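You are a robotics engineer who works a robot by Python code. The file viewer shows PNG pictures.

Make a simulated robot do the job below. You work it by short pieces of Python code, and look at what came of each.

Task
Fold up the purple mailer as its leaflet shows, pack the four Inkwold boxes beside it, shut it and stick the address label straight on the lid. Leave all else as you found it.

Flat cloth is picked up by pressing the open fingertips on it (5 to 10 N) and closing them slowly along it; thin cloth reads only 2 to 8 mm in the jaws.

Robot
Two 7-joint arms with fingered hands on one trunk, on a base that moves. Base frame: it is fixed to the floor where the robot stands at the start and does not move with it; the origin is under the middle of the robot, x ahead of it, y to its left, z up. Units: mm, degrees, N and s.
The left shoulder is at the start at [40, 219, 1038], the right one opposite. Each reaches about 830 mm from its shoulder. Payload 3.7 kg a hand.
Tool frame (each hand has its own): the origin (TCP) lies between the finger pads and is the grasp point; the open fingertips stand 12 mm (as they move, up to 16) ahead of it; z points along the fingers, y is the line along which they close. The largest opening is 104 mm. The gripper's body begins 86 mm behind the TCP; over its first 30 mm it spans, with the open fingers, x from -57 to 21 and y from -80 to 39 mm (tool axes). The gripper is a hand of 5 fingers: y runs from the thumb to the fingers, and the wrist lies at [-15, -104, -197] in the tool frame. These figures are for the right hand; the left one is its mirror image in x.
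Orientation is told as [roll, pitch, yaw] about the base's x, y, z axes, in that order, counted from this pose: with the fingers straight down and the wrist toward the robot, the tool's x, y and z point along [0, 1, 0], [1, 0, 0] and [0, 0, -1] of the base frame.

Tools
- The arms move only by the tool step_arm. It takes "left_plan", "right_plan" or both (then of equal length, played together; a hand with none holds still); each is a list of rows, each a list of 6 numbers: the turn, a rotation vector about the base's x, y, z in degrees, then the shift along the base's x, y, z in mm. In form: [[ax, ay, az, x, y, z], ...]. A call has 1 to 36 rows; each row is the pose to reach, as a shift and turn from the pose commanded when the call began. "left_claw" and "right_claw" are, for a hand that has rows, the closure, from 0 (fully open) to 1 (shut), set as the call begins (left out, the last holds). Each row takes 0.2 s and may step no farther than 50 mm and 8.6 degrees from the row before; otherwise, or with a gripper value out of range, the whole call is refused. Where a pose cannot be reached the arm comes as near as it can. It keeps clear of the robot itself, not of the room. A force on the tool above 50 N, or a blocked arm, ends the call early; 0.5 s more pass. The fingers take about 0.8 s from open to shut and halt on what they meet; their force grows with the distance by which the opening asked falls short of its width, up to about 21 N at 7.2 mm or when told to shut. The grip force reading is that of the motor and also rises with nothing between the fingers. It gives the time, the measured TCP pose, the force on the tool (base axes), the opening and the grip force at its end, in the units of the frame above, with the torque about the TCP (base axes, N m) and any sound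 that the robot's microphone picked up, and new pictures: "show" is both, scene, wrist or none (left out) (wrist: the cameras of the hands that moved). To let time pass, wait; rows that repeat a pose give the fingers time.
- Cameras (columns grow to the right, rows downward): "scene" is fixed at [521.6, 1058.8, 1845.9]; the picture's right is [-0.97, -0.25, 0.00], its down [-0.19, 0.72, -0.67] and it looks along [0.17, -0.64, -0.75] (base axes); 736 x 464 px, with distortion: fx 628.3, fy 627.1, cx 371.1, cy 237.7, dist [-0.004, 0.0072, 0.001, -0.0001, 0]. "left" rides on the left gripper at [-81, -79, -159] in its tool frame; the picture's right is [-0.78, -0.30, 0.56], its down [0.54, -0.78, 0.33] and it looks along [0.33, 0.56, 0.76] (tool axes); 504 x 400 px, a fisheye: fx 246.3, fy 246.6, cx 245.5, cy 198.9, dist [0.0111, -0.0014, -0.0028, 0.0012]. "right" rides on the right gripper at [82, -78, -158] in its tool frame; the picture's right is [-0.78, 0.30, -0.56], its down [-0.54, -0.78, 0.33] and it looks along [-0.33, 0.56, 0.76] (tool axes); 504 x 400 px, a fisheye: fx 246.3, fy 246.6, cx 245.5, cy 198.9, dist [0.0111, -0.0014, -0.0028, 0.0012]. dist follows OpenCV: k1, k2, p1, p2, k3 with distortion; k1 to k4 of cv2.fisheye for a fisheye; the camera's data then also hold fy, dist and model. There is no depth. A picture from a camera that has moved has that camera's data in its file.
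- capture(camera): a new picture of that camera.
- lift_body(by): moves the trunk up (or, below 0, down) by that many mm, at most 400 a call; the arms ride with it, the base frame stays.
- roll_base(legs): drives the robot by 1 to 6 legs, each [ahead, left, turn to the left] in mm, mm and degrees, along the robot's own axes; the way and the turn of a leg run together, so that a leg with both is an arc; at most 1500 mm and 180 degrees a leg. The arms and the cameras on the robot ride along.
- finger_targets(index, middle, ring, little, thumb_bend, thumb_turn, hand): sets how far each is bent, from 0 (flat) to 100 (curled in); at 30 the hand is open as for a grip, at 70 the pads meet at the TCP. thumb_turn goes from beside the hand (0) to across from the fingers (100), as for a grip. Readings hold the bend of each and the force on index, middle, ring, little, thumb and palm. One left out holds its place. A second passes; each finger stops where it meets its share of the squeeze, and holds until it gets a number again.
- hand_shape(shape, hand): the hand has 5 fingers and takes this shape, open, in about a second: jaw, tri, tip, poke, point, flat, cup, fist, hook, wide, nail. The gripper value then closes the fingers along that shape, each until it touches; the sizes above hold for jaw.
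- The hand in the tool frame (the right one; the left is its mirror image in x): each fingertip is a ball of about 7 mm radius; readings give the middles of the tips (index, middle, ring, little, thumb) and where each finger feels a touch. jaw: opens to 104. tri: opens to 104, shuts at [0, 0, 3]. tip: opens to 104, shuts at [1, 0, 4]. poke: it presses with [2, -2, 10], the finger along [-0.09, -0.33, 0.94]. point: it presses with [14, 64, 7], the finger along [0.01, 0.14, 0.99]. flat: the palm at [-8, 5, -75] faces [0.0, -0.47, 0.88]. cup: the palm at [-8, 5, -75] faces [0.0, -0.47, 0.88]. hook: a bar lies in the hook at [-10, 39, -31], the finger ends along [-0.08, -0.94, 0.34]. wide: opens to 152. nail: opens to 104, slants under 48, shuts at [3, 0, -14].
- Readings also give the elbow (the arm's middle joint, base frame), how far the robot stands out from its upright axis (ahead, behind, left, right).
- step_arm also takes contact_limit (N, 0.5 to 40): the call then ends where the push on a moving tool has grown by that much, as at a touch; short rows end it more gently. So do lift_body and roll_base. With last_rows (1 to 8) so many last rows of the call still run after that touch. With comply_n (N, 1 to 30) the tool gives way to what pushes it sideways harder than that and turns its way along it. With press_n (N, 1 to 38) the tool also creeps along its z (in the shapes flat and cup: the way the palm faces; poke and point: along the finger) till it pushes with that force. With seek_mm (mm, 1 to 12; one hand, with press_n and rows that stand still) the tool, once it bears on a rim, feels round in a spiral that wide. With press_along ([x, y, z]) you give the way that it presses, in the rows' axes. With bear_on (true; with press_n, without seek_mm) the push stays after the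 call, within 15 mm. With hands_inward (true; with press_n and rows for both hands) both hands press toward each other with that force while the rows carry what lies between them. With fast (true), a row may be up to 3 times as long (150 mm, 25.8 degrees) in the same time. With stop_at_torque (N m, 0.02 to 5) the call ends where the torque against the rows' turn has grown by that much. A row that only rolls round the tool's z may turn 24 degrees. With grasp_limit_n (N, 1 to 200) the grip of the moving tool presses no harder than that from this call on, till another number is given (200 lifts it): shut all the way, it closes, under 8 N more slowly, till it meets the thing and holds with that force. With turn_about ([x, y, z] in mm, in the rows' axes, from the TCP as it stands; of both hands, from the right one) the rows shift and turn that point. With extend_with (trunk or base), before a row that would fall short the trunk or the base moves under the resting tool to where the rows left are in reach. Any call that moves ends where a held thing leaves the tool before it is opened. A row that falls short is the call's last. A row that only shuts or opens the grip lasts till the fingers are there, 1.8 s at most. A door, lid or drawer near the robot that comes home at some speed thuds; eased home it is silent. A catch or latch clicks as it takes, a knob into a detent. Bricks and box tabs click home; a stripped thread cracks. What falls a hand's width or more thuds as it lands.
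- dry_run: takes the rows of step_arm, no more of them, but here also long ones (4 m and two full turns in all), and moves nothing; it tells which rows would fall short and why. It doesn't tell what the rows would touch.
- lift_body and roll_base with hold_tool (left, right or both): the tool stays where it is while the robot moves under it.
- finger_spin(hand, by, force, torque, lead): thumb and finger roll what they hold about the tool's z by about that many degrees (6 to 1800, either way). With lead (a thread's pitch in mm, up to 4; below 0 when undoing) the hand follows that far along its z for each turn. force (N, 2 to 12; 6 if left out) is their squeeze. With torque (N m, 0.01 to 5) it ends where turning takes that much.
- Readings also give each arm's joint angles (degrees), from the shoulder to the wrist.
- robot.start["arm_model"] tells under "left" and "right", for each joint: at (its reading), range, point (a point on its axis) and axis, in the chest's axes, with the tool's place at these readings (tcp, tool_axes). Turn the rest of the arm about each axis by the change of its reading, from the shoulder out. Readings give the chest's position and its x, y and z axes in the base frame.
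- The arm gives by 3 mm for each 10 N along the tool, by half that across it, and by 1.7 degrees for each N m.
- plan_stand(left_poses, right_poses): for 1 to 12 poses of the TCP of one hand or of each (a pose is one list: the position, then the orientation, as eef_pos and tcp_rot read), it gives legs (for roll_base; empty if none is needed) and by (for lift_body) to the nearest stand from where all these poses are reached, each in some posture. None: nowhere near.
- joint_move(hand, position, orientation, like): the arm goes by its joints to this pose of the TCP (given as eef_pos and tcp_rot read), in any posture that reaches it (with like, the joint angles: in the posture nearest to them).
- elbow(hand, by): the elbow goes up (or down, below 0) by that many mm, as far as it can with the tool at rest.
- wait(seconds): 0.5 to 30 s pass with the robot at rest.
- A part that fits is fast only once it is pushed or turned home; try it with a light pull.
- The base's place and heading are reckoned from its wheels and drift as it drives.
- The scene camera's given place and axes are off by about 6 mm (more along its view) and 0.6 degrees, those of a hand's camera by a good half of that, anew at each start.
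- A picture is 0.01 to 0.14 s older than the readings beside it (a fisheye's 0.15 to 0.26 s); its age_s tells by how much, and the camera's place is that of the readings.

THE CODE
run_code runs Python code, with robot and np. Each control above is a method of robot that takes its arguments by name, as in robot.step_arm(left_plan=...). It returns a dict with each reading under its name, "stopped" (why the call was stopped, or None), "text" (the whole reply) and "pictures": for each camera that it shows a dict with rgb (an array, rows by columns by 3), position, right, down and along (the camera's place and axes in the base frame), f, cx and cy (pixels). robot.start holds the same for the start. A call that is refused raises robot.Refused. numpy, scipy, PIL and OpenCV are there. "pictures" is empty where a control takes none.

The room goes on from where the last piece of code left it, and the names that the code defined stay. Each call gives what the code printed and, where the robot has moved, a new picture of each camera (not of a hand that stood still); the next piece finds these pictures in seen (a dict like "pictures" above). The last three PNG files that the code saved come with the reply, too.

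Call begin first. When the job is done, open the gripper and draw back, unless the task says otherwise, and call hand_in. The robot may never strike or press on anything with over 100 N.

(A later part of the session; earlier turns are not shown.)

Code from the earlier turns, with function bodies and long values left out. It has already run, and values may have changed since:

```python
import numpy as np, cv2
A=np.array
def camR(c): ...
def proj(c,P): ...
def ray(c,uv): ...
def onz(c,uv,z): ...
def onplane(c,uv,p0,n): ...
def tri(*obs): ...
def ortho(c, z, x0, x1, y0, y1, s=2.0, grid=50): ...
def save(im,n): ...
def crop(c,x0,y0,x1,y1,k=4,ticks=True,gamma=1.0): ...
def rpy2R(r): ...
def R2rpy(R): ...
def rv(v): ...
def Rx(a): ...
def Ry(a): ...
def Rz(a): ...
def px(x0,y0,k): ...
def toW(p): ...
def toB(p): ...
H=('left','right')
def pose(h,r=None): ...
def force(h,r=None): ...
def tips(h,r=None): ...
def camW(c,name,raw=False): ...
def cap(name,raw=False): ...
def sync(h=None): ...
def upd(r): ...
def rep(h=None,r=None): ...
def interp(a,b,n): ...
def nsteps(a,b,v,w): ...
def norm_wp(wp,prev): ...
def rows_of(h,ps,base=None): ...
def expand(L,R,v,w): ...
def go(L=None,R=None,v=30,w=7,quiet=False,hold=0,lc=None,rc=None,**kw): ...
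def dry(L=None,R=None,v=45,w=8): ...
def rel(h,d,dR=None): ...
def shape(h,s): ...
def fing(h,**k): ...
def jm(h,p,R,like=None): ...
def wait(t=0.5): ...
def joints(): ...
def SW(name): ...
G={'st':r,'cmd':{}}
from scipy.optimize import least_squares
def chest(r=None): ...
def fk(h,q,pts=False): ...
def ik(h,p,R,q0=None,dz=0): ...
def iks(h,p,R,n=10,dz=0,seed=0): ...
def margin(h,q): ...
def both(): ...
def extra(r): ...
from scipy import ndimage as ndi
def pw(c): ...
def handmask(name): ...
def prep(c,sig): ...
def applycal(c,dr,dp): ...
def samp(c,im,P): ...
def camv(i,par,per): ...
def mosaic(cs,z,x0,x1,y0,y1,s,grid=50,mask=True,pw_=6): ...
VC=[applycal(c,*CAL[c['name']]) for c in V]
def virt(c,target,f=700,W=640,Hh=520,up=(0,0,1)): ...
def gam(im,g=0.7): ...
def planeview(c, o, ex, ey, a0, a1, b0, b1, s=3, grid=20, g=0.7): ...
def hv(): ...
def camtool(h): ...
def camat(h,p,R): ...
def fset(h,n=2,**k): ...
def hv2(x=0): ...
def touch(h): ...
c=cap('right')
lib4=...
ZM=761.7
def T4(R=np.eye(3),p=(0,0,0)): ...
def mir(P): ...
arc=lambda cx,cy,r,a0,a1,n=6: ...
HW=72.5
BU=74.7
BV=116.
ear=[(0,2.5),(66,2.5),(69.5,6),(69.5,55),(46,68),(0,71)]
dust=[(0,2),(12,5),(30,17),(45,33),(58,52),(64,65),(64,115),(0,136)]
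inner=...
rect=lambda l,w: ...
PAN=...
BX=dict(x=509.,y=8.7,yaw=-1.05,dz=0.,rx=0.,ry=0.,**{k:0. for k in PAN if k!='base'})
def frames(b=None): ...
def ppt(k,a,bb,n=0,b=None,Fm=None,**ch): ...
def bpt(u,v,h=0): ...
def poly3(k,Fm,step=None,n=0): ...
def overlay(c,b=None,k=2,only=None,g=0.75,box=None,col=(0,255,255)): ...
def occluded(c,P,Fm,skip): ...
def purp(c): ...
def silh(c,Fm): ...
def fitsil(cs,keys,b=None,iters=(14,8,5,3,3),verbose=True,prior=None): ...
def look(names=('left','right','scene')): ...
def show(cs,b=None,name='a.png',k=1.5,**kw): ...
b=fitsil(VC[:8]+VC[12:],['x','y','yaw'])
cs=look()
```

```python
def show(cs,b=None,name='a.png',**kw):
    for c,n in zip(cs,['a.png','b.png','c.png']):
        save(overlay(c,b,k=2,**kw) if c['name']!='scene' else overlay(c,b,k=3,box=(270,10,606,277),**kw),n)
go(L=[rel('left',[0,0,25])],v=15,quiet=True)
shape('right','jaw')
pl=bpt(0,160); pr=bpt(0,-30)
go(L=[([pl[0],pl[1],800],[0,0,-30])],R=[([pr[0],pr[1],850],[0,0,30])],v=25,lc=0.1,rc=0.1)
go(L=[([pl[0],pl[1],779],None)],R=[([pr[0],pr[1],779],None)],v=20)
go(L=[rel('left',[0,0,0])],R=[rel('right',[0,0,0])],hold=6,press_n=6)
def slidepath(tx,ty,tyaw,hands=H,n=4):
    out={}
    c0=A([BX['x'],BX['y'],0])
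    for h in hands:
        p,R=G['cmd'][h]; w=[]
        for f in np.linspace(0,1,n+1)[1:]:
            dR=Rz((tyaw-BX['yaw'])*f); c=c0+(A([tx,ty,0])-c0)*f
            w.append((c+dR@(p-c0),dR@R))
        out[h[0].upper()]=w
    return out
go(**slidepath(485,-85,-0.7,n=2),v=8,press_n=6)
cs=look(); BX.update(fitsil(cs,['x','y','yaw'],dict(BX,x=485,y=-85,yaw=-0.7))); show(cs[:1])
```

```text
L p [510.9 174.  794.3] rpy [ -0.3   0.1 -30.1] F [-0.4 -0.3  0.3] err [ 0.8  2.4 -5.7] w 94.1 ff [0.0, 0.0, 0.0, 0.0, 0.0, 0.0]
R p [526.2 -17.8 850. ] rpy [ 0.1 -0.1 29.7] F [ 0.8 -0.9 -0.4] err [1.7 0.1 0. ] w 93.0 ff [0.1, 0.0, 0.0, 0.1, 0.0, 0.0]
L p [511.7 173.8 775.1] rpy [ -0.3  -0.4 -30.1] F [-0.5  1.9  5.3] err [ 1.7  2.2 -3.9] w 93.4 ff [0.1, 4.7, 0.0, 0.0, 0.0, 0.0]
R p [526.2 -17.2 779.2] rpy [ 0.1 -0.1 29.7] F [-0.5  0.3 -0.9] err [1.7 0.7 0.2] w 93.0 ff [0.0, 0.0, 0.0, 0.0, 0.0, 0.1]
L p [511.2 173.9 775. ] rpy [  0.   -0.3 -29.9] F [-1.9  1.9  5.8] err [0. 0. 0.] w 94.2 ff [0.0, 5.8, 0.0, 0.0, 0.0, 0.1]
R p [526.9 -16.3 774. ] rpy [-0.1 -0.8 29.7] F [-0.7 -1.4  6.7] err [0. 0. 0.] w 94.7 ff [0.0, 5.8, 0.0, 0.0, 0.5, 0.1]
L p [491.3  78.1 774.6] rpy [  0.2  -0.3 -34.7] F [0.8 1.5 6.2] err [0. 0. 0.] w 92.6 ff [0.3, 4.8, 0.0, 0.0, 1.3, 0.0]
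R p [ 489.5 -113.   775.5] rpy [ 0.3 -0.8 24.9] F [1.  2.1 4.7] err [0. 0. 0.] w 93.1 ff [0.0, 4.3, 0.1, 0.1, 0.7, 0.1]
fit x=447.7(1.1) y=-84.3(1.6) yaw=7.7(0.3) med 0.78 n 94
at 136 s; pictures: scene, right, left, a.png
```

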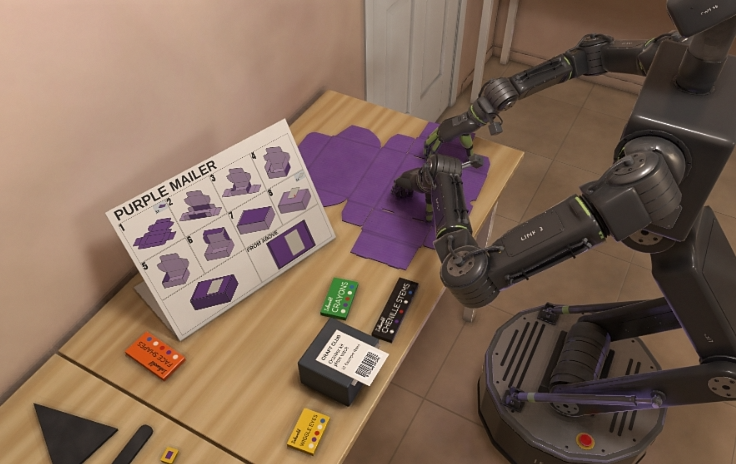

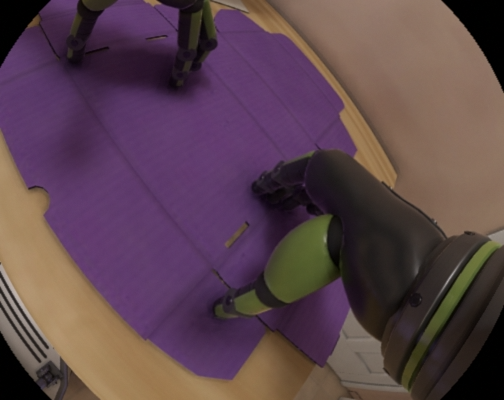

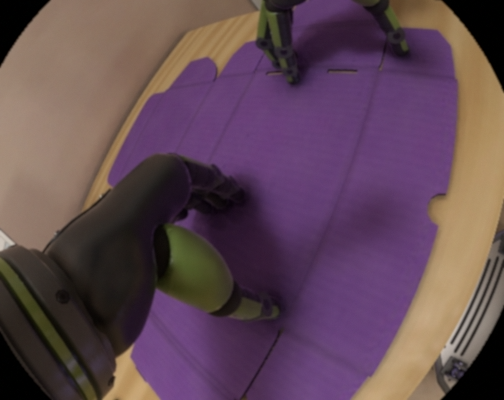

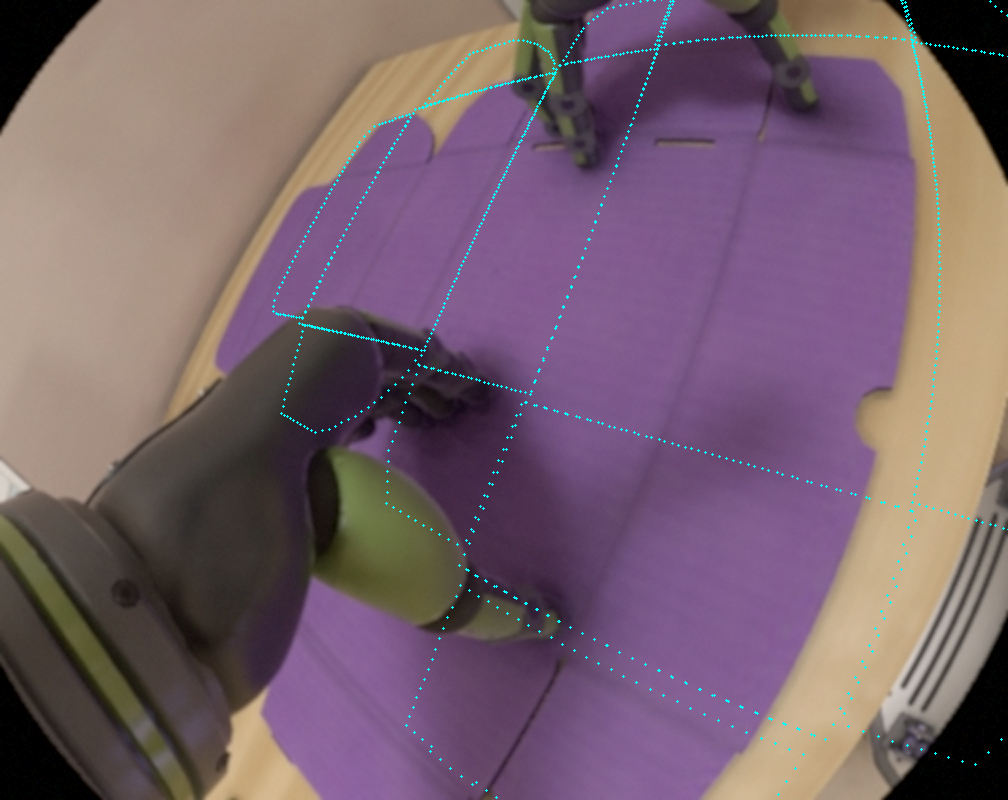

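```python
go(L=[rel('left',[0,0,50])],R=[rel('right',[0,0,50])],v=20,quiet=True)
cs=look(); BX.update(fitsil(cs,['x','y','yaw'],dict(BX,x=522,y=12,yaw=4.4)))
shape('left','flat'); shape('right','flat'); wait(.5)
print(G['st']['left_fingertips'],G['st']['right_fingertips'])
def at(h,i,P,rpy,off=(0,0,0)):
    R=rpy2R(rpy) if np.shape(rpy)==(3,) else rpy
    return (A(P,float)-R@(A(G['st'][h+'_fingertips'][i])+off),R)
pl=bpt(45,190); pr=bpt(45,-20)
go(L=[at('left',1,[pl[0],pl[1],810],[0,-15,-25])],R=[at('right',1,[pr[0],pr[1],810],[0,-15,25])],v=25)
go(L=[at('left',1,[pl[0],pl[1],778],[0,-15,-25])],R=[at('right',1,[pr[0],pr[1],778],[0,-15,25])],v=15)
go(L=[rel('left',[0,0,0])],R=[rel('right',[0,0,0])],hold=8,press_n=5,press_along=[0,0,-1]); touch('left'); touch('right')
go(**slidepath(512,-15,2.5,n=1),v=5,press_n=5,press_along=[0,0,-1])
cs=look(); BX.update(fitsil(cs,['x','y','yaw'],dict(BX,x=516,y=-5,yaw=3.),iters=(25,20,14,8,5,3))); show(cs[:1])
```

```text
fit x=521.7(0.1) y=8.4(0.2) yaw=4.6(0.0) med 0.39 n 677
[[-11.3, 93.0, -20.3], [10.2, 105.9, -19.6], [33.2, 97.5, -24.0], [54.8, 75.5, -36.0], [-39.0, 57.5, -46.5]] [[12.0, 94.3, -21.2], [-10.4, 106.8, -18.3], [-31.8, 97.5, -24.7], [-53.8, 76.1, -36.5], [40.7, 57.9, -46.7]]
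L p [456.3 232.6 758.5] rpy [ -0.3 -14.3 -25.3] F [ 0.4 -0.7 -0.5] err [-2.8 -0.6 -5.2] w 0.0 ff [0.0, 0.1, 0.0, 0.0, 0.1, 0.1]
R p [472.4 -41.  759. ] rpy [ -0.5 -14.1  24.7] F [-0.5 -0.1  0.2] err [-2.2 -0.8 -5.7] w 0.1 ff [0.0, 0.0, 0.0, 0.0, 0.0, 0.1]
L p [456.  232.1 725.8] rpy [ -0.3 -14.3 -25.3] F [ 0.4 -0.4  0.2] err [-3.1 -1.  -5.9] w 0.0 ff [0.0, 0.0, 0.0, 0.0, 0.1, 0.0]
R p [472.4 -41.8 726.2] rpy [ -0.5 -14.1  24.7] F [-0.3  0.3  0.8] err [-2.2 -1.6 -6.5] w 0.1 ff [0.4, 0.0, 0.1, 0.0, 0.0, 0.0]
L p [455.2 230.2 720.3] rpy [ -0.2 -15.3 -25.3] F [-0.  -0.4  6.6] err [0. 0. 0.] w 0.0 ff [0.1, 3.3, 2.1, 0.0, 0.0, 0.0]
R p [472.5 -41.5 720.9] rpy [ -0.4 -14.7  24.9] F [-0.4 -0.5  4.1] err [0. 0. 0.] w 0.1 ff [0.3, 3.1, 0.2, 0.1, 0.0, 0.0]
  left middle tool [11.6, 104.8, -15.0] W [548.  199.2 762.4]
  left ring tool [32.2, 95.8, -17.7] W [548.3 221.9 762.5]
  right middle tool [-11.4, 106.2, -16.7] W [566.6 -10.2 764.1]
L p [456.2 211.9 719.5] rpy [ -0.1 -15.8 -26.6] F [0.9 1.9 5.1] err [0. 0. 0.] w 0.0 ff [0.2, 4.9, 0.0, 0.0, 0.0, 0.0]
R p [461.7 -61.1 720.2] rpy [ -0.2 -15.1  23.4] F [0.4 1.1 6. ] err [0. 0. 0.] w 96.1 ff [0.3, 3.9, 1.0, 0.1, 0.0, 0.0]
fit x=517.1(0.1) y=-8.2(0.2) yaw=3.5(0.0) med 0.24 n 606
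at 147 s; pictures: scene, right, left, a.png
```

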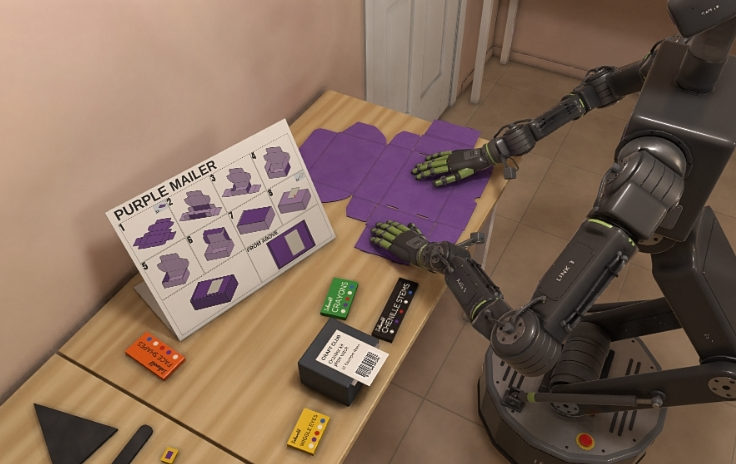

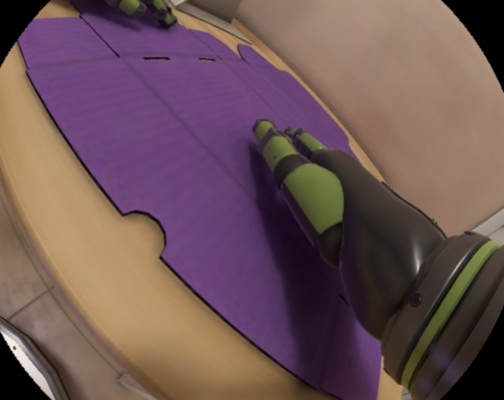

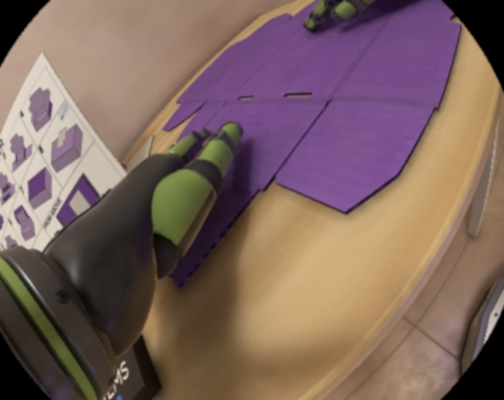

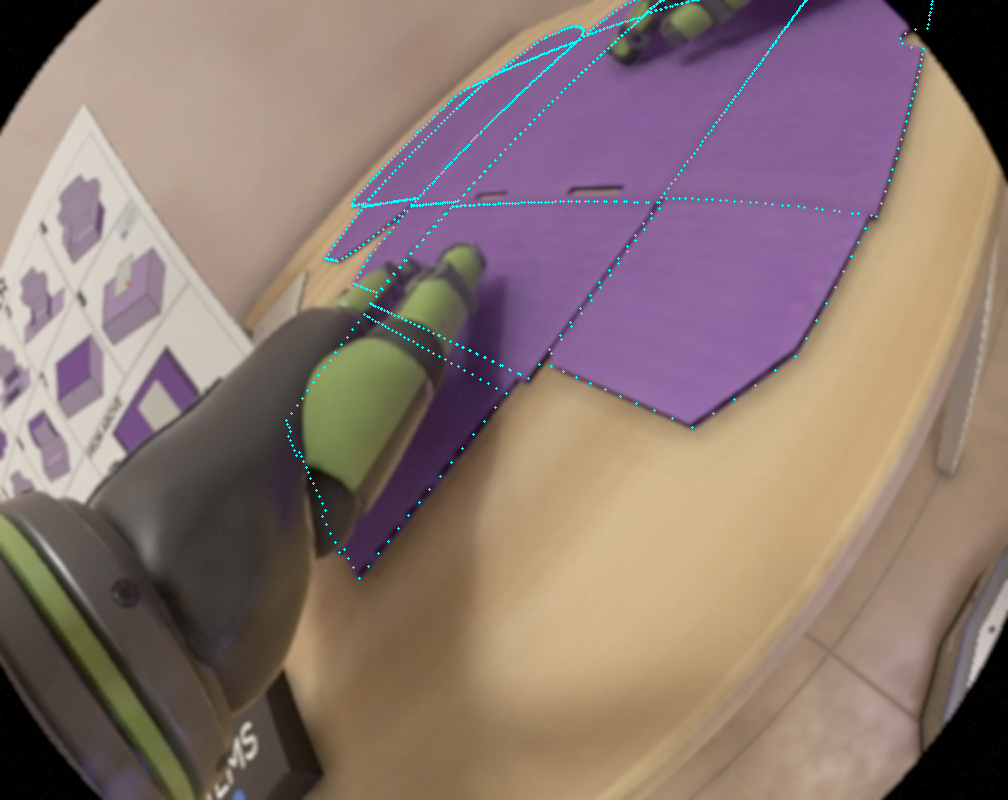

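```python
go(**slidepath(480,-100,-0.7,n=2),v=8,press_n=5,press_along=[0,0,-1])
cs=look(); BX.update(fitsil(cs,['x','y','yaw'],dict(BX,x=480,y=-100,yaw=-0.7),iters=(20,14,8,5,3)))
go(**slidepath(448,-175,-0.7,n=2),v=8,press_n=5,press_along=[0,0,-1])
cs=look(); BX.update(fitsil(cs,['x','y','yaw'],dict(BX,x=448,y=-175,yaw=-0.7),iters=(20,14,8,5,3))); joints()
```

```text
L p [432.7 122.1 721.8] rpy [  0.  -15.4 -30.8] F [0.4 3.5 5.9] err [0. 0. 0.] w 0.0 ff [0.1, 6.0, 0.0, 0.0, 0.0, 0.0]
R p [ 420.  -150.6  721.1] rpy [ -0.1 -14.9  19.2] F [ 1.1 -0.   5.5] err [0. 0. 0.] w 96.1 ff [0.2, 4.8, 0.0, 0.0, 0.1, 0.0]
fit x=495.2(0.1) y=-76.7(0.2) yaw=3.0(0.0) med 0.42 n 642
L p [399.   26.5 721.2] rpy [  0.  -15.3 -34.7] F [1.2 1.5 4.4] err [0. 0. 0.] w 0.0 ff [0.0, 4.9, 0.0, 0.0, 0.0, 0.1]
R p [ 369.3 -244.6  720.5] rpy [ -0.5 -15.2  15.5] F [0.8 1.2 4.5] err [0. 0. 0.] w 96.1 ff [0.1, 5.0, 0.0, 0.1, 0.0, 0.0]
fit x=478.3(0.3) y=-110.1(0.5) yaw=3.0(0.1) med 0.6 n 507
left [21.4, 34.6, -63.7, 113.7, 1.7, -48.0, 42.7] elbow [148.1 385.2 895.8]
right [9.2, 69.1, -59.1, 122.5, -16.7, -37.6, 80.2] elbow [  69.  -508.7 1015.6]
chest [  -1.4    3.7 1143. ]
at 154 s; pictures: scene, right, left
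```

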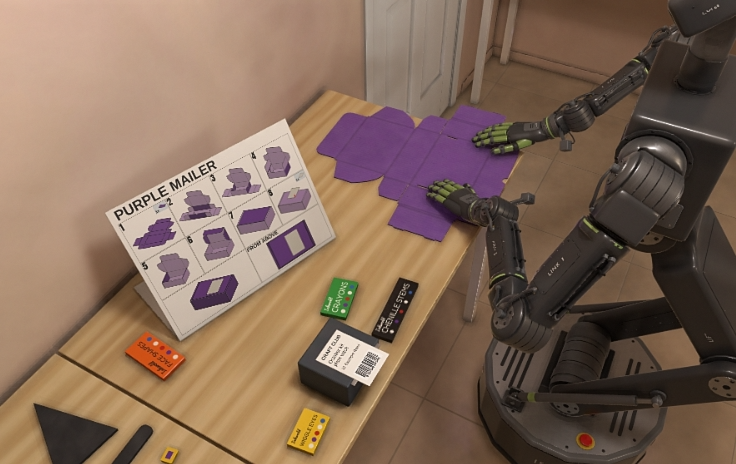

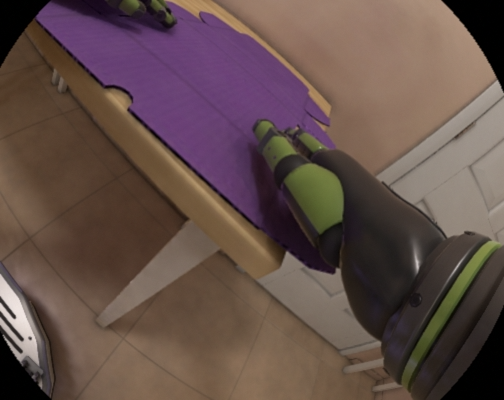

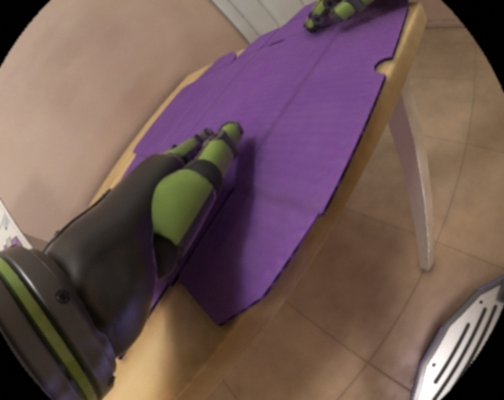

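```python
_go=go
def go(L=None,R=None,**kw):
    return _go(L=L,R=R,**kw)
def free(th=2.0):
    for h in H:
        if np.linalg.norm(force(h))<1.8 and max(G['st'][h+'_finger forces'])<0.5 and np.linalg.norm(pose(h)[0]-G['cmd'][h][0])>th: sync(h)
go(L=[rel('left',[0,0,40]),([450,60,880],[0,0,-40])],R=[rel('right',[0,0,40]),([450,-200,880],[0,0,40])],v=25); free()
shape('left','poke'); shape('right','poke')
r=upd(robot.roll_base(legs=[[-40,-120,0]])); extra(r); sync(); print(toW(r['robot x, y, heading'][:2]+[0]),r['robot x, y, heading'])
go(L=[([480,-20,880],[0,0,-40])],R=[([480,-240,880],[0,0,40])],v=25); wait(.5)
cs=look(); BX.update(fitsil(cs[:2],['x','y','yaw'],iters=(20,14,8,5,3))); fitsil(cs[2:],['x','y','yaw']); fitsil(cs[:1],['x','y','yaw']); fitsil(cs[1:2],['x','y','yaw'])
save(mosaic(cs[:2],761,280,900,-450,300,1.6),'a.png')
```

```text
L p [450.5  60.5 873.9] rpy [ -0.3   0.9 -40.3] F [-0.   0.1  0. ] err [ 0.5  0.5 -6.1] w 0.0 ff [0.0, 0.1, 0.1, 0.0, 0.0, 0.0]
R p [ 449.2 -198.5  876. ] rpy [ 0.4  1.3 39.4] F [ 0.3 -0.2 -0.2] err [-0.8  1.5 -4. ] w 96.1 ff [0.0, 0.1, 0.0, 0.0, 0.0, 0.0]
[ -41.2 -114.5    0. ] [126.7, -97.2, -13.4]
L p [480.7 -20.3 879.8] rpy [  0.   -0.1 -40.1] F [0.1 0.6 0.2] err [ 0.7 -0.3 -0.2] w 0.0 ff [0.0, 0.0, 0.0, 0.1, 0.0, 0.0]
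R p [ 479.5 -238.3  881.1] rpy [-0.2  0.2 40.1] F [-0.3  0.2 -0.3] err [-0.5  1.7  1.1] w 0.0 ff [0.0, 0.0, 0.0, 0.0, 0.0, 0.0]
fit x=479.3(0.2) y=-109.2(0.2) yaw=3.2(0.1) med 0.39 n 492
fit x=479.4(0.3) y=-109.9(0.4) yaw=3.3(0.1) med 0.22 n 259
fit x=480.5(0.2) y=-108.6(0.2) yaw=3.3(0.1) med 0.39 n 237
fit x=478.7(0.1) y=-109.7(0.2) yaw=3.1(0.1) med 0.19 n 260
at 163 s; pictures: scene, right, left, a.png
```

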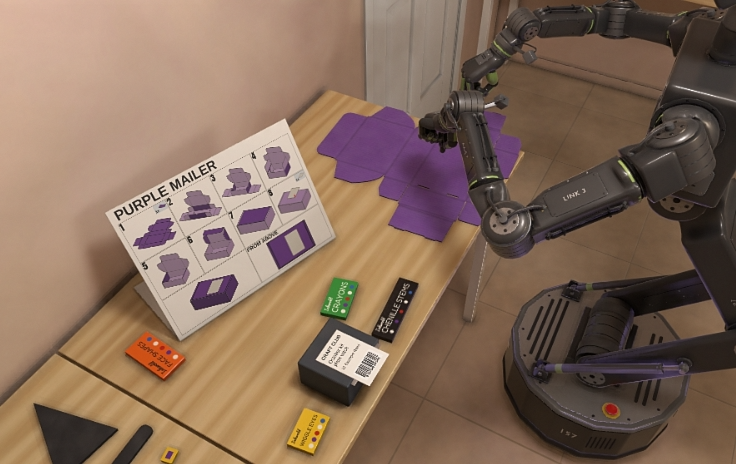

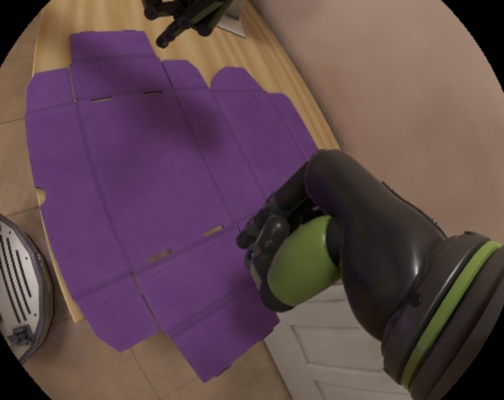

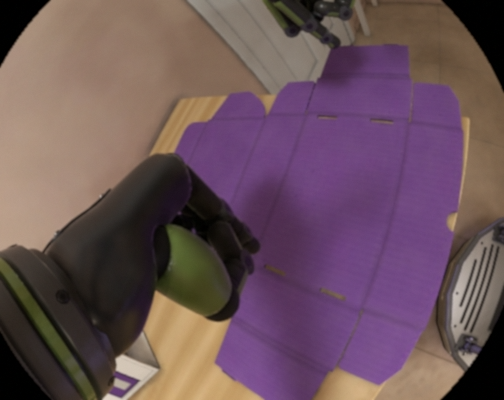

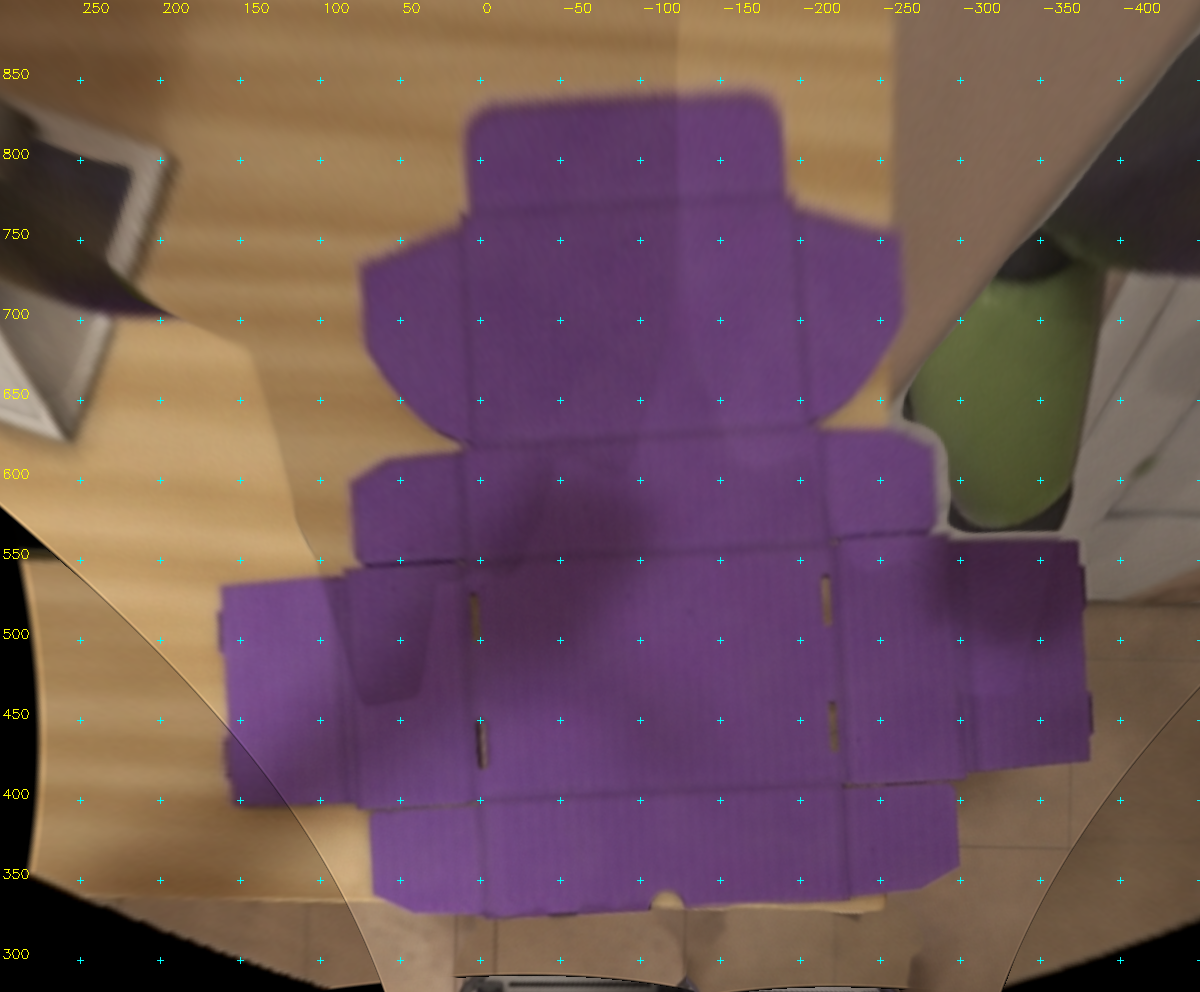

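```python
print(G['st']['left_fingertips'][0],G['st']['right_fingertips'][0])
pl=bpt(88,196); pr=bpt(84,-220)
go(L=[at('left',0,[pl[0],pl[1],800],[0,0,-40])],R=[at('right',0,[pr[0],pr[1],800],[0,0,40])],v=25)
go(L=[at('left',0,[pl[0],pl[1],776],[0,0,-40])],R=[at('right',0,[pr[0],pr[1],758],[0,0,40])],v=12)
go(L=[rel('left',[0,0,-12])],v=1.5,contact_limit=1.2); touch('left')
B1=dict(BX,x=464,y=-142,yaw=1.2)
pl=ppt('base',82,188,b=B1); pr=ppt('base',78.5,-220,b=B1)
zl=tips('left')[0][2]
go(L=[at('left',0,[pl[0],pl[1],zl],[0,0,-40])],R=[at('right',0,[pr[0],pr[1],758],[0,0,40])],v=5); touch('left'); touch('right')
cs=look(); BX.update(fitsil(cs,['x','y','yaw'],B1,iters=(25,20,14,8,5,3)))
```

```text
[-2.2, 0.6, 2.3] [2.0, 0.6, 2.9]
L p [556.8  92.7 804.2] rpy [  0.   -0.2 -40.1] F [ 0.   0.7 -0.6] err [-0.4 -0.8  1.9] w 0.0 ff [0.1, 0.1, 0.1, 0.1, 0.0, 0.0]
R p [ 575.9 -323.8  805. ] rpy [-0.2  0.2 40.1] F [ 0.7 -0.4  0. ] err [-0.3  2.2  2.1] w 0.0 ff [0.0, 0.0, 0.0, 0.0, 0.1, 0.0]
L p [557.4  93.6 778.8] rpy [  0.   -0.1 -40.1] F [-0.2  0.7  0.6] err [0.2 0.1 0.5] w 0.0 ff [0.1, 0.0, 0.0, 0.0, 0.0, 0.0]
R p [ 576.6 -324.5  762.3] rpy [-0.2  0.3 40.1] F [0.  0.3 0.3] err [0.4 1.6 1.4] w 0.0 ff [0.0, 0.0, 0.0, 0.0, 0.0, 0.1]
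  >> stopped in row 7 (left hand): the force on the tool changed by as much as was asked; the commanded pose now lies on the row's line, as far along as the tool got
L p [556.6  93.4 770.2] rpy [  0.   -0.2 -40.1] F [-0.4  0.2  1.4] err [0. 0. 0.] w 0.0 ff [0.9, 0.0, 0.0, 0.1, 0.0, 0.0]
  left index tool [-4.8, 3.0, 11.2] W [555.8  87.8 759. ]
L p [545.1  50.  771.8] rpy [  0.   -0.2 -40.1] F [-0.4  0.7  0.5] err [0.3 0.1 1.6] w 0.0 ff [1.9, 0.0, 0.0, 0.0, 0.1, 0.1]
R p [ 546.1 -362.8  761. ] rpy [-0.2  0.2 40.1] F [-0.5  0.2  0. ] err [-1.8 -0.6  0.1] w 0.0 ff [0.1, 0.0, 0.1, 0.0, 0.0, 0.0]
  left index tool [-5.2, 4.6, 9.5] W [545.3  43.  762.3]
right no touch
fit x=467.6(0.2) y=-140.1(0.1) yaw=0.7(0.0) med 0.42 n 557
at 172 s; pictures: scene, right, left
```

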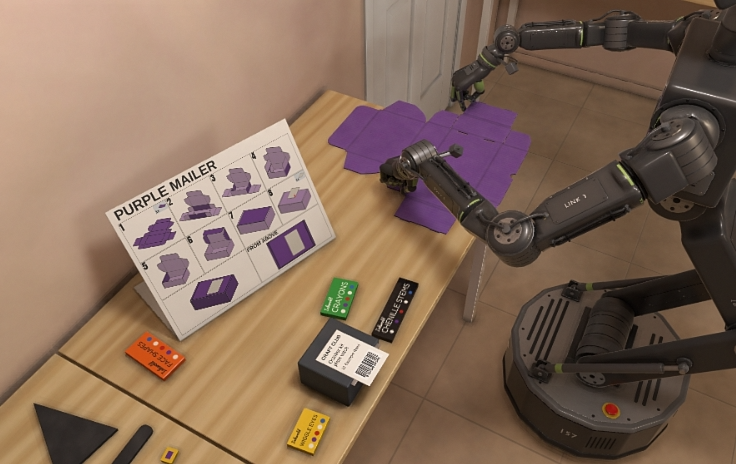

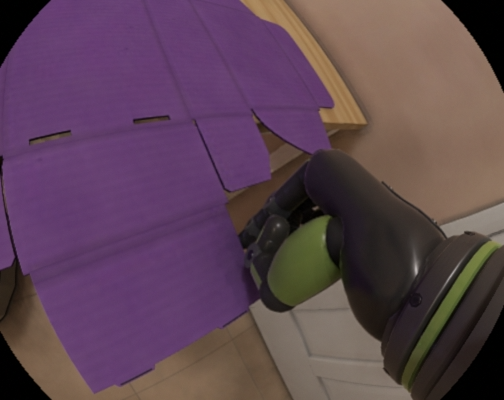

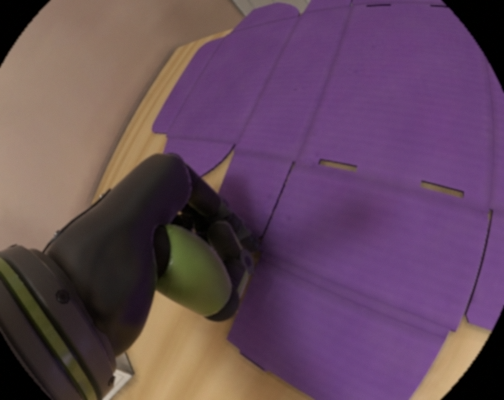

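```python
go(**slidepath(445,-173,-0.7,n=1),v=5); touch('left'); touch('right')
cs=look(); BX.update(fitsil(cs,['x','y','yaw','R'],dict(BX,x=445,y=-173,yaw=-0.7),iters=(20,14,8,5,3)))
go(L=[rel('left',[4,4,0]),rel('left',[4,4,60])],R=[rel('right',[8,0,0]),rel('right',[8,0,70])],v=20); free()
shape('left','jaw'); shape('right','point'); wait(.5); print(G['st']['right_fingertips'])
```

```text
L p [528.1  14.7 772.6] rpy [  0.    0.  -41.5] F [0.5 0.8 4.1] err [ 1.2 -0.4  2.4] w 0.0 ff [10.0, 0.0, 0.0, 0.1, 0.0, 0.0]
R p [ 520.1 -396.7  762.5] rpy [-0.   0.2 38.4] F [ 0.   0.  -0.6] err [0.3 0.4 1.6] w 0.0 ff [0.1, 0.0, 0.1, 0.0, 0.0, 0.1]
  left index tool [-3.7, 3.8, 9.7] W [528.5   9.4 762.9]
right no touch
fit x=447.0(0.2) y=-164.8(0.2) yaw=-1.4(0.0) R=-0.9(0.2) med 0.39 n 570
L p [530.4  20.2 831.8] rpy [ -0.    0.1 -41.5] F [-0.3 -0.4 -0.1] err [-0.4  1.2  1.6] w 0.0 ff [0.1, 0.0, 0.1, 0.0, 0.1, 0.0]
R p [ 526.9 -396.5  831. ] rpy [ 0.   0.2 38.6] F [ 0.6 -0.2 -0.1] err [-0.8  0.5  0.1] w 0.0 ff [0.0, 0.1, 0.0, 0.1, 0.0, 0.0]
[[14.6, 63.0, 0.4], [-10.1, -7.0, -57.1], [-24.4, -9.3, -62.7], [-36.9, -9.8, -65.7], [17.4, 29.9, -26.8]]
at 179 s; pictures: scene, right, left
```

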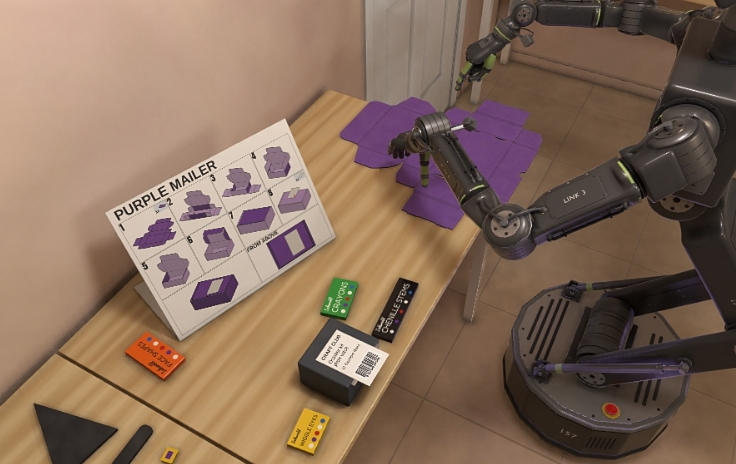

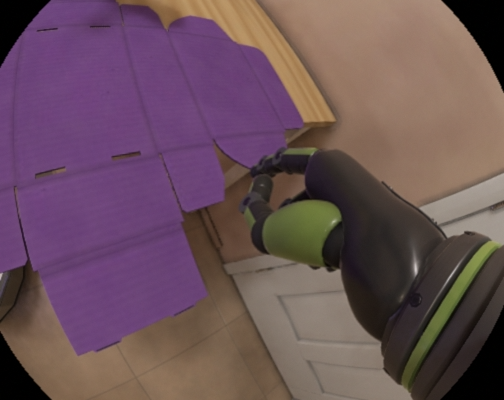

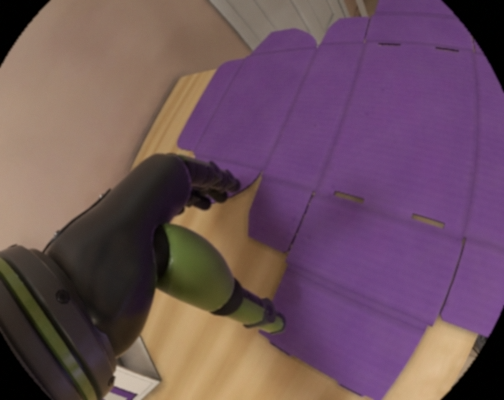

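```python
BX['R']=0
r=fset('right',index=0); print(r['right_fingertips'])
def hold(h,u,v,rpy,cl=0.15,F=12,zup=830):
    p=bpt(u,v); k=h[0].upper(); kw={k.lower()+'c':cl}
    go(**{k:[([p[0],p[1],zup],rpy)]},v=30,quiet=True,**kw); free()
    go(**{k:[([p[0],p[1],zup],rpy),([p[0],p[1],779],None)]},v=15,quiet=True)
    go(**{k:[rel(h,[0,0,0])]},hold=7,press_n=F,press_along=[0,0,-1],bear_on=True); touch(h)
hold('left',22,45,[0,0,-85])
def Fpath(th,r=54,v=-30,pitch=None,yaw=30,gap=8.):
    P=ppt('F',r,v,-gap,F=th)
    if pitch is None: pitch=np.interp(th,[0,30,130],[-38,-35,0])
    return at('right',0,P,[0,pitch,yaw])
p0=Fpath(0,r=100,gap=16); print(p0[0])
wp=[([380,-330,900],[0,-10,30]),(p0[0]+[0,0,110],p0[1]),p0,Fpath(0,gap=16)]+[Fpath(t) for t in range(0,131,15)]
dry(R=wp)
print(iks('right',*p0,4))
```

```text
[[12.1, 96.2, -25.1], [-10.1, -7.0, -57.1], [-24.4, -9.3, -62.7], [-37.6, -9.7, -66.5], [17.4, 29.4, -26.5]]
L p [ 470.3 -121.4  774.9] rpy [  0.2  -1.  -85.2] F [-2.5  1.2 13.2] err [0. 0. 0.] w 90.0 ff [0.0, 11.0, 0.0, 0.0, 1.9, 0.0]
  left middle tool [9.1, 51.6, 12.0] W [ 483.7 -172.3  763.8]
  left thumb tool [0.0, -51.9, 9.3] W [466.  -69.9 764.7]
[ 226.9 -171.3  666.7]
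every row is in reach
right fingertips at the last pose, as now bent (base frame): [[545.0, -213.0, 812.0], [452.0, -265.0, 838.0], [454.0, -280.0, 844.0], [456.0, -291.0, 848.0], [480.0, -227.0, 811.0]]
[array([-16.6,  37.4, -56.6, 107.6,  86.7,  30.9, -71.2]), array([-36.1,  17.3, -25.5, 107.6,   5.8,   6.8,  -7.8]), array([ 14.3,  43.1, -96.9, 107.6, -77.9, -56.8, 111.6])]
at 187 s; pictures: scene, right, left
```

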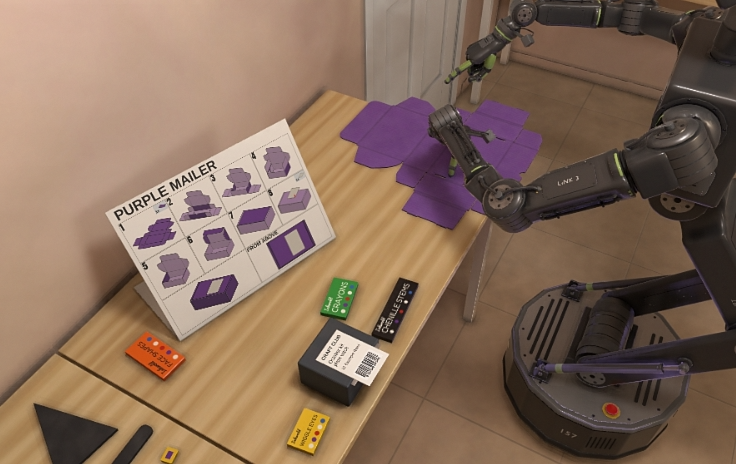

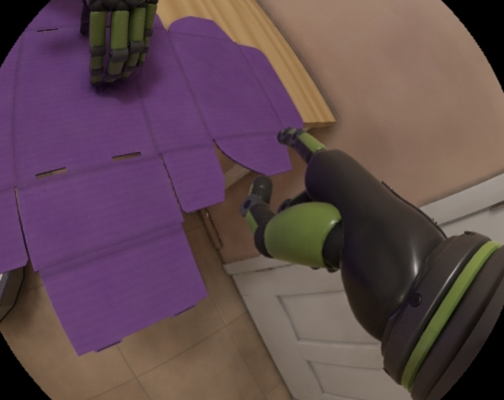

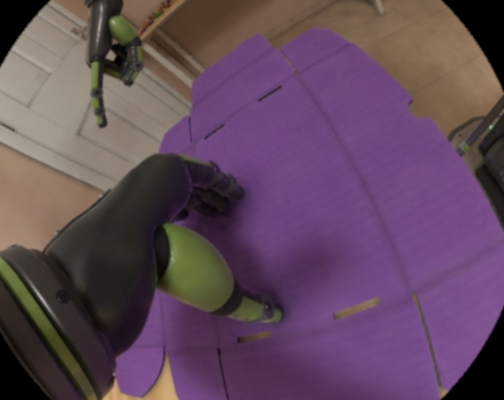

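```python
go(R=wp[:3],v=30); joints(); free()
go(R=[p0,Fpath(0,gap=16)],v=10); touch('right')
for t in [0,10,25,45]:
    go(R=[Fpath(t)],v=6,hold=2); touch('right')
cs=look(); BX['F']=45; BX.update(fitsil(cs,['x','y','yaw','F'])); show(cs[:2])
```

```text
R p [ 228.9 -171.4  667.3] rpy [ -0.5 -37.8  30.1] F [-0.4  0.7  0.1] err [ 2.1 -0.1  0.6] w 50.9 ff [0.0, 0.0, 0.0, 0.0, 0.1, 0.0]
left [53.3, 17.5, -59.8, 71.5, 78.3, -65.0, -46.7] elbow [255.6 177.  965.3]
right [-12.0, 39.7, -62.6, 108.2, -89.0, -35.3, 107.3] elbow [ -49.4 -526.8  890.4]
chest [ -41.8 -116.2 1139.6]
R p [ 271.4 -173.4  666.4] rpy [  0.1 -37.9  30.2] F [ 0.7 -0.  -0.1] err [-1.5 -1.  -0.3] w 50.9 ff [0.1, 0.0, 0.0, 0.0, 0.0, 0.1]
right no touch
R p [ 271.3 -171.7  674. ] rpy [  0.1 -37.9  30.2] F [-0.3 -0.6  1.2] err [-1.6  0.7 -0.7] w 49.7 ff [0.0, 0.0, 0.1, 0.1, 0.0, 0.1]
right no touch
R p [ 268.3 -173.3  688.6] rpy [  0.3 -36.8  30.5] F [-0.7 -0.7 -3.9] err [-3.2  0.1 -0.4] w 50.3 ff [3.4, 0.0, 0.1, 0.1, 0.0, 0.0]
  right index tool [7.4, 98.6, -30.0] W [ 317.1 -136.1  771.7]
R p [ 269.5 -172.4  701.9] rpy [  0.1 -35.4  30.3] F [ 0.2  0.  -4.1] err [-1.5  1.2 -1.7] w 48.9 ff [3.3, 0.0, 0.0, 0.1, 0.0, 0.1]
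  right index tool [8.7, 97.7, -28.5] W [ 319.6 -133.1  781.7]
R p [ 269.2 -178.   728. ] rpy [  0.  -29.6  30.4] F [-1.8  0.1 -3.8] err [-3.9  0.  -1.1] w 49.6 ff [4.6, 0.1, 0.0, 0.1, 0.1, 0.0]
  right index tool [7.4, 103.2, -22.4] W [ 333.3 -131.8  798.5]
fit x=449.0(0.3) y=-165.5(0.6) yaw=-1.7(0.1) F=33.5(0.6) med 0.53 n 365
at 201 s; pictures: scene, right, left, a.png, b.png
```

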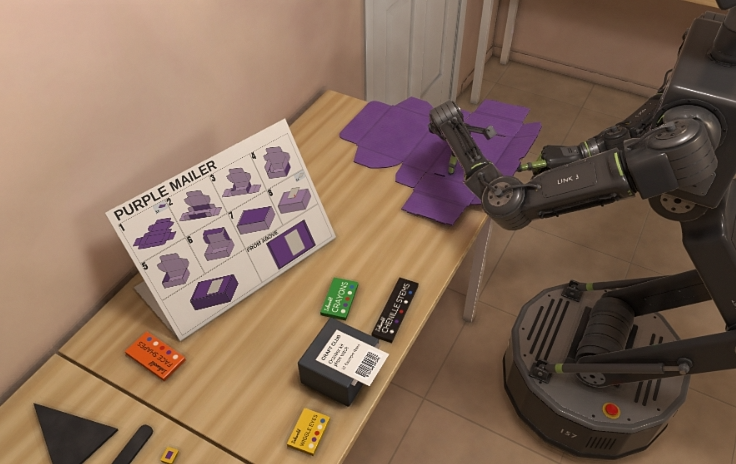

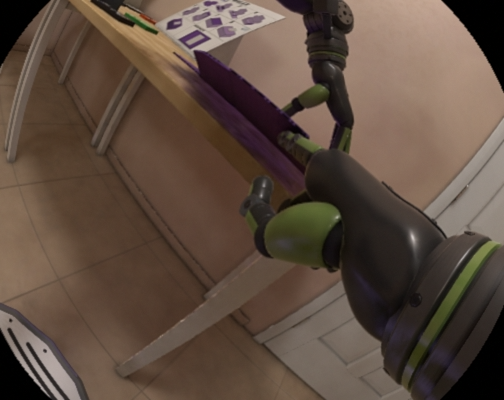

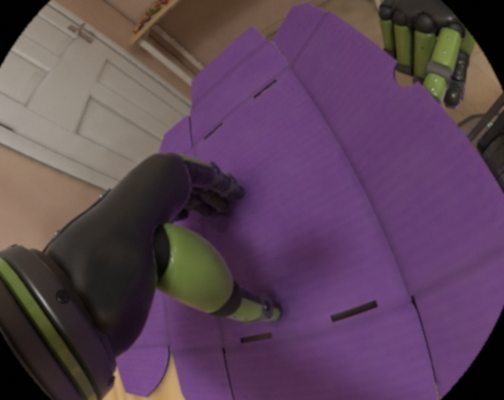

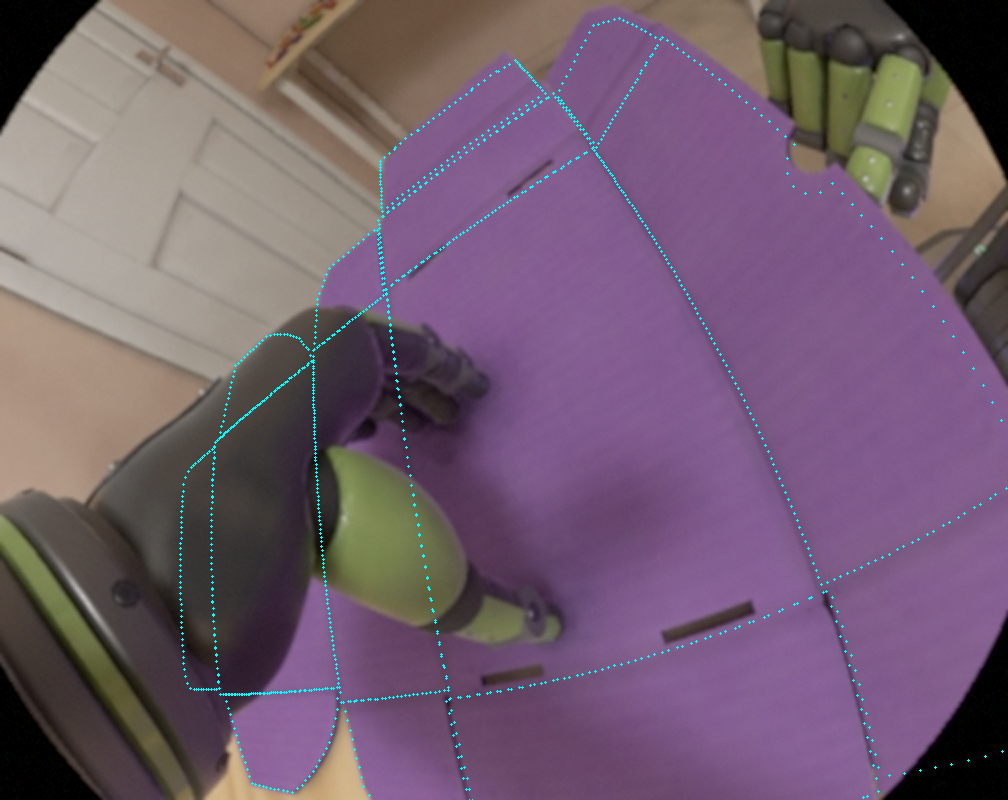

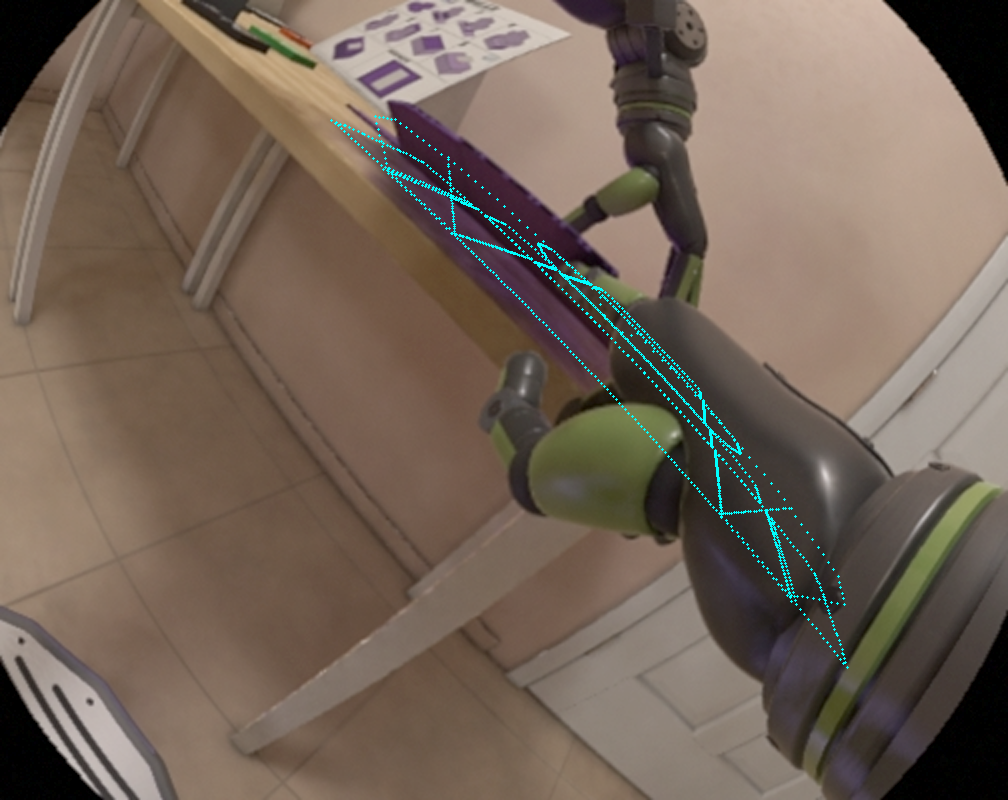

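```python
for t in [60,75,90]:
    go(R=[Fpath(t)],v=6,hold=1); touch('right')
rep('left')
cs=look(); BX['F']=88; BX.update(fitsil(cs,['x','y','yaw','F','dz','ry','B']))
go(R=[Fpath(90,gap=30),Fpath(60,gap=50,pitch=-14)],v=8,hold=2); touch('right')
cs=look(); BX['F']=70; BX.update(fitsil(cs,['x','y','yaw','F','dz','ry','B'],iters=(25,20,14,8,5,3))); show(cs[:2])
```

```text
R p [ 275.9 -178.2  743.2] rpy [ -0.1 -24.5  30.7] F [-4.6  0.4 -4.3] err [-3.7  1.1 -1.6] w 46.6 ff [6.2, 0.0, 0.0, 0.0, 0.0, 0.0]
  right index tool [4.9, 95.0, -25.0] W [ 338.8 -135.1  805.3]
R p [ 283.8 -178.7  764.1] rpy [  0.1 -19.1  30.7] F [-5.6 -1.  -3.7] err [-5.2  1.1  0.1] w 48.4 ff [7.1, 0.1, 0.0, 0.1, 0.0, 0.0]
  right index tool [5.3, 101.4, -19.1] W [ 358.1 -128.5  815.3]
R p [ 294.6 -180.8  773. ] rpy [  0.1 -13.7  30.7] F [-4.9  0.7 -2.7] err [-3.   2.5 -1.4] w 52.0 ff [5.4, 0.0, 0.0, 0.0, 0.0, 0.0]
  right index tool [4.5, 104.8, -26.7] W [ 374.4 -128.2  823.8]
L p [ 473.3 -121.6  779.3] rpy [  0.3  -0.2 -85. ] F [ 4.1 -0.6 11. ] err [ 3.  -0.2  4.4] w 86.4 ff [3.6, 2.5, 0.1, 0.1, 4.6, 0.1]
fit x=453.3(0.3) y=-158.5(0.6) yaw=-1.8(0.1) F=72.7(0.4) dz=9.9(0.3) ry=6.7(0.2) B=6.9(0.4) med 0.44 n 554
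R p [ 238.2 -172.5  762.4] rpy [  0.2 -14.3  29.8] F [-0.3  0.8  0.3] err [-2.2  2.6  0.2] w 52.0 ff [0.0, 0.1, 0.0, 0.1, 0.0, 0.0]
right no touch
fit x=454.6(0.2) y=-161.0(0.4) yaw=-1.7(0.1) F=48.1(0.5) dz=0.1(0.2) ry=-0.3(0.2) B=-0.5(0.3) med 0.33 n 566
at 209 s; pictures: scene, right, left, a.png, b.png
```

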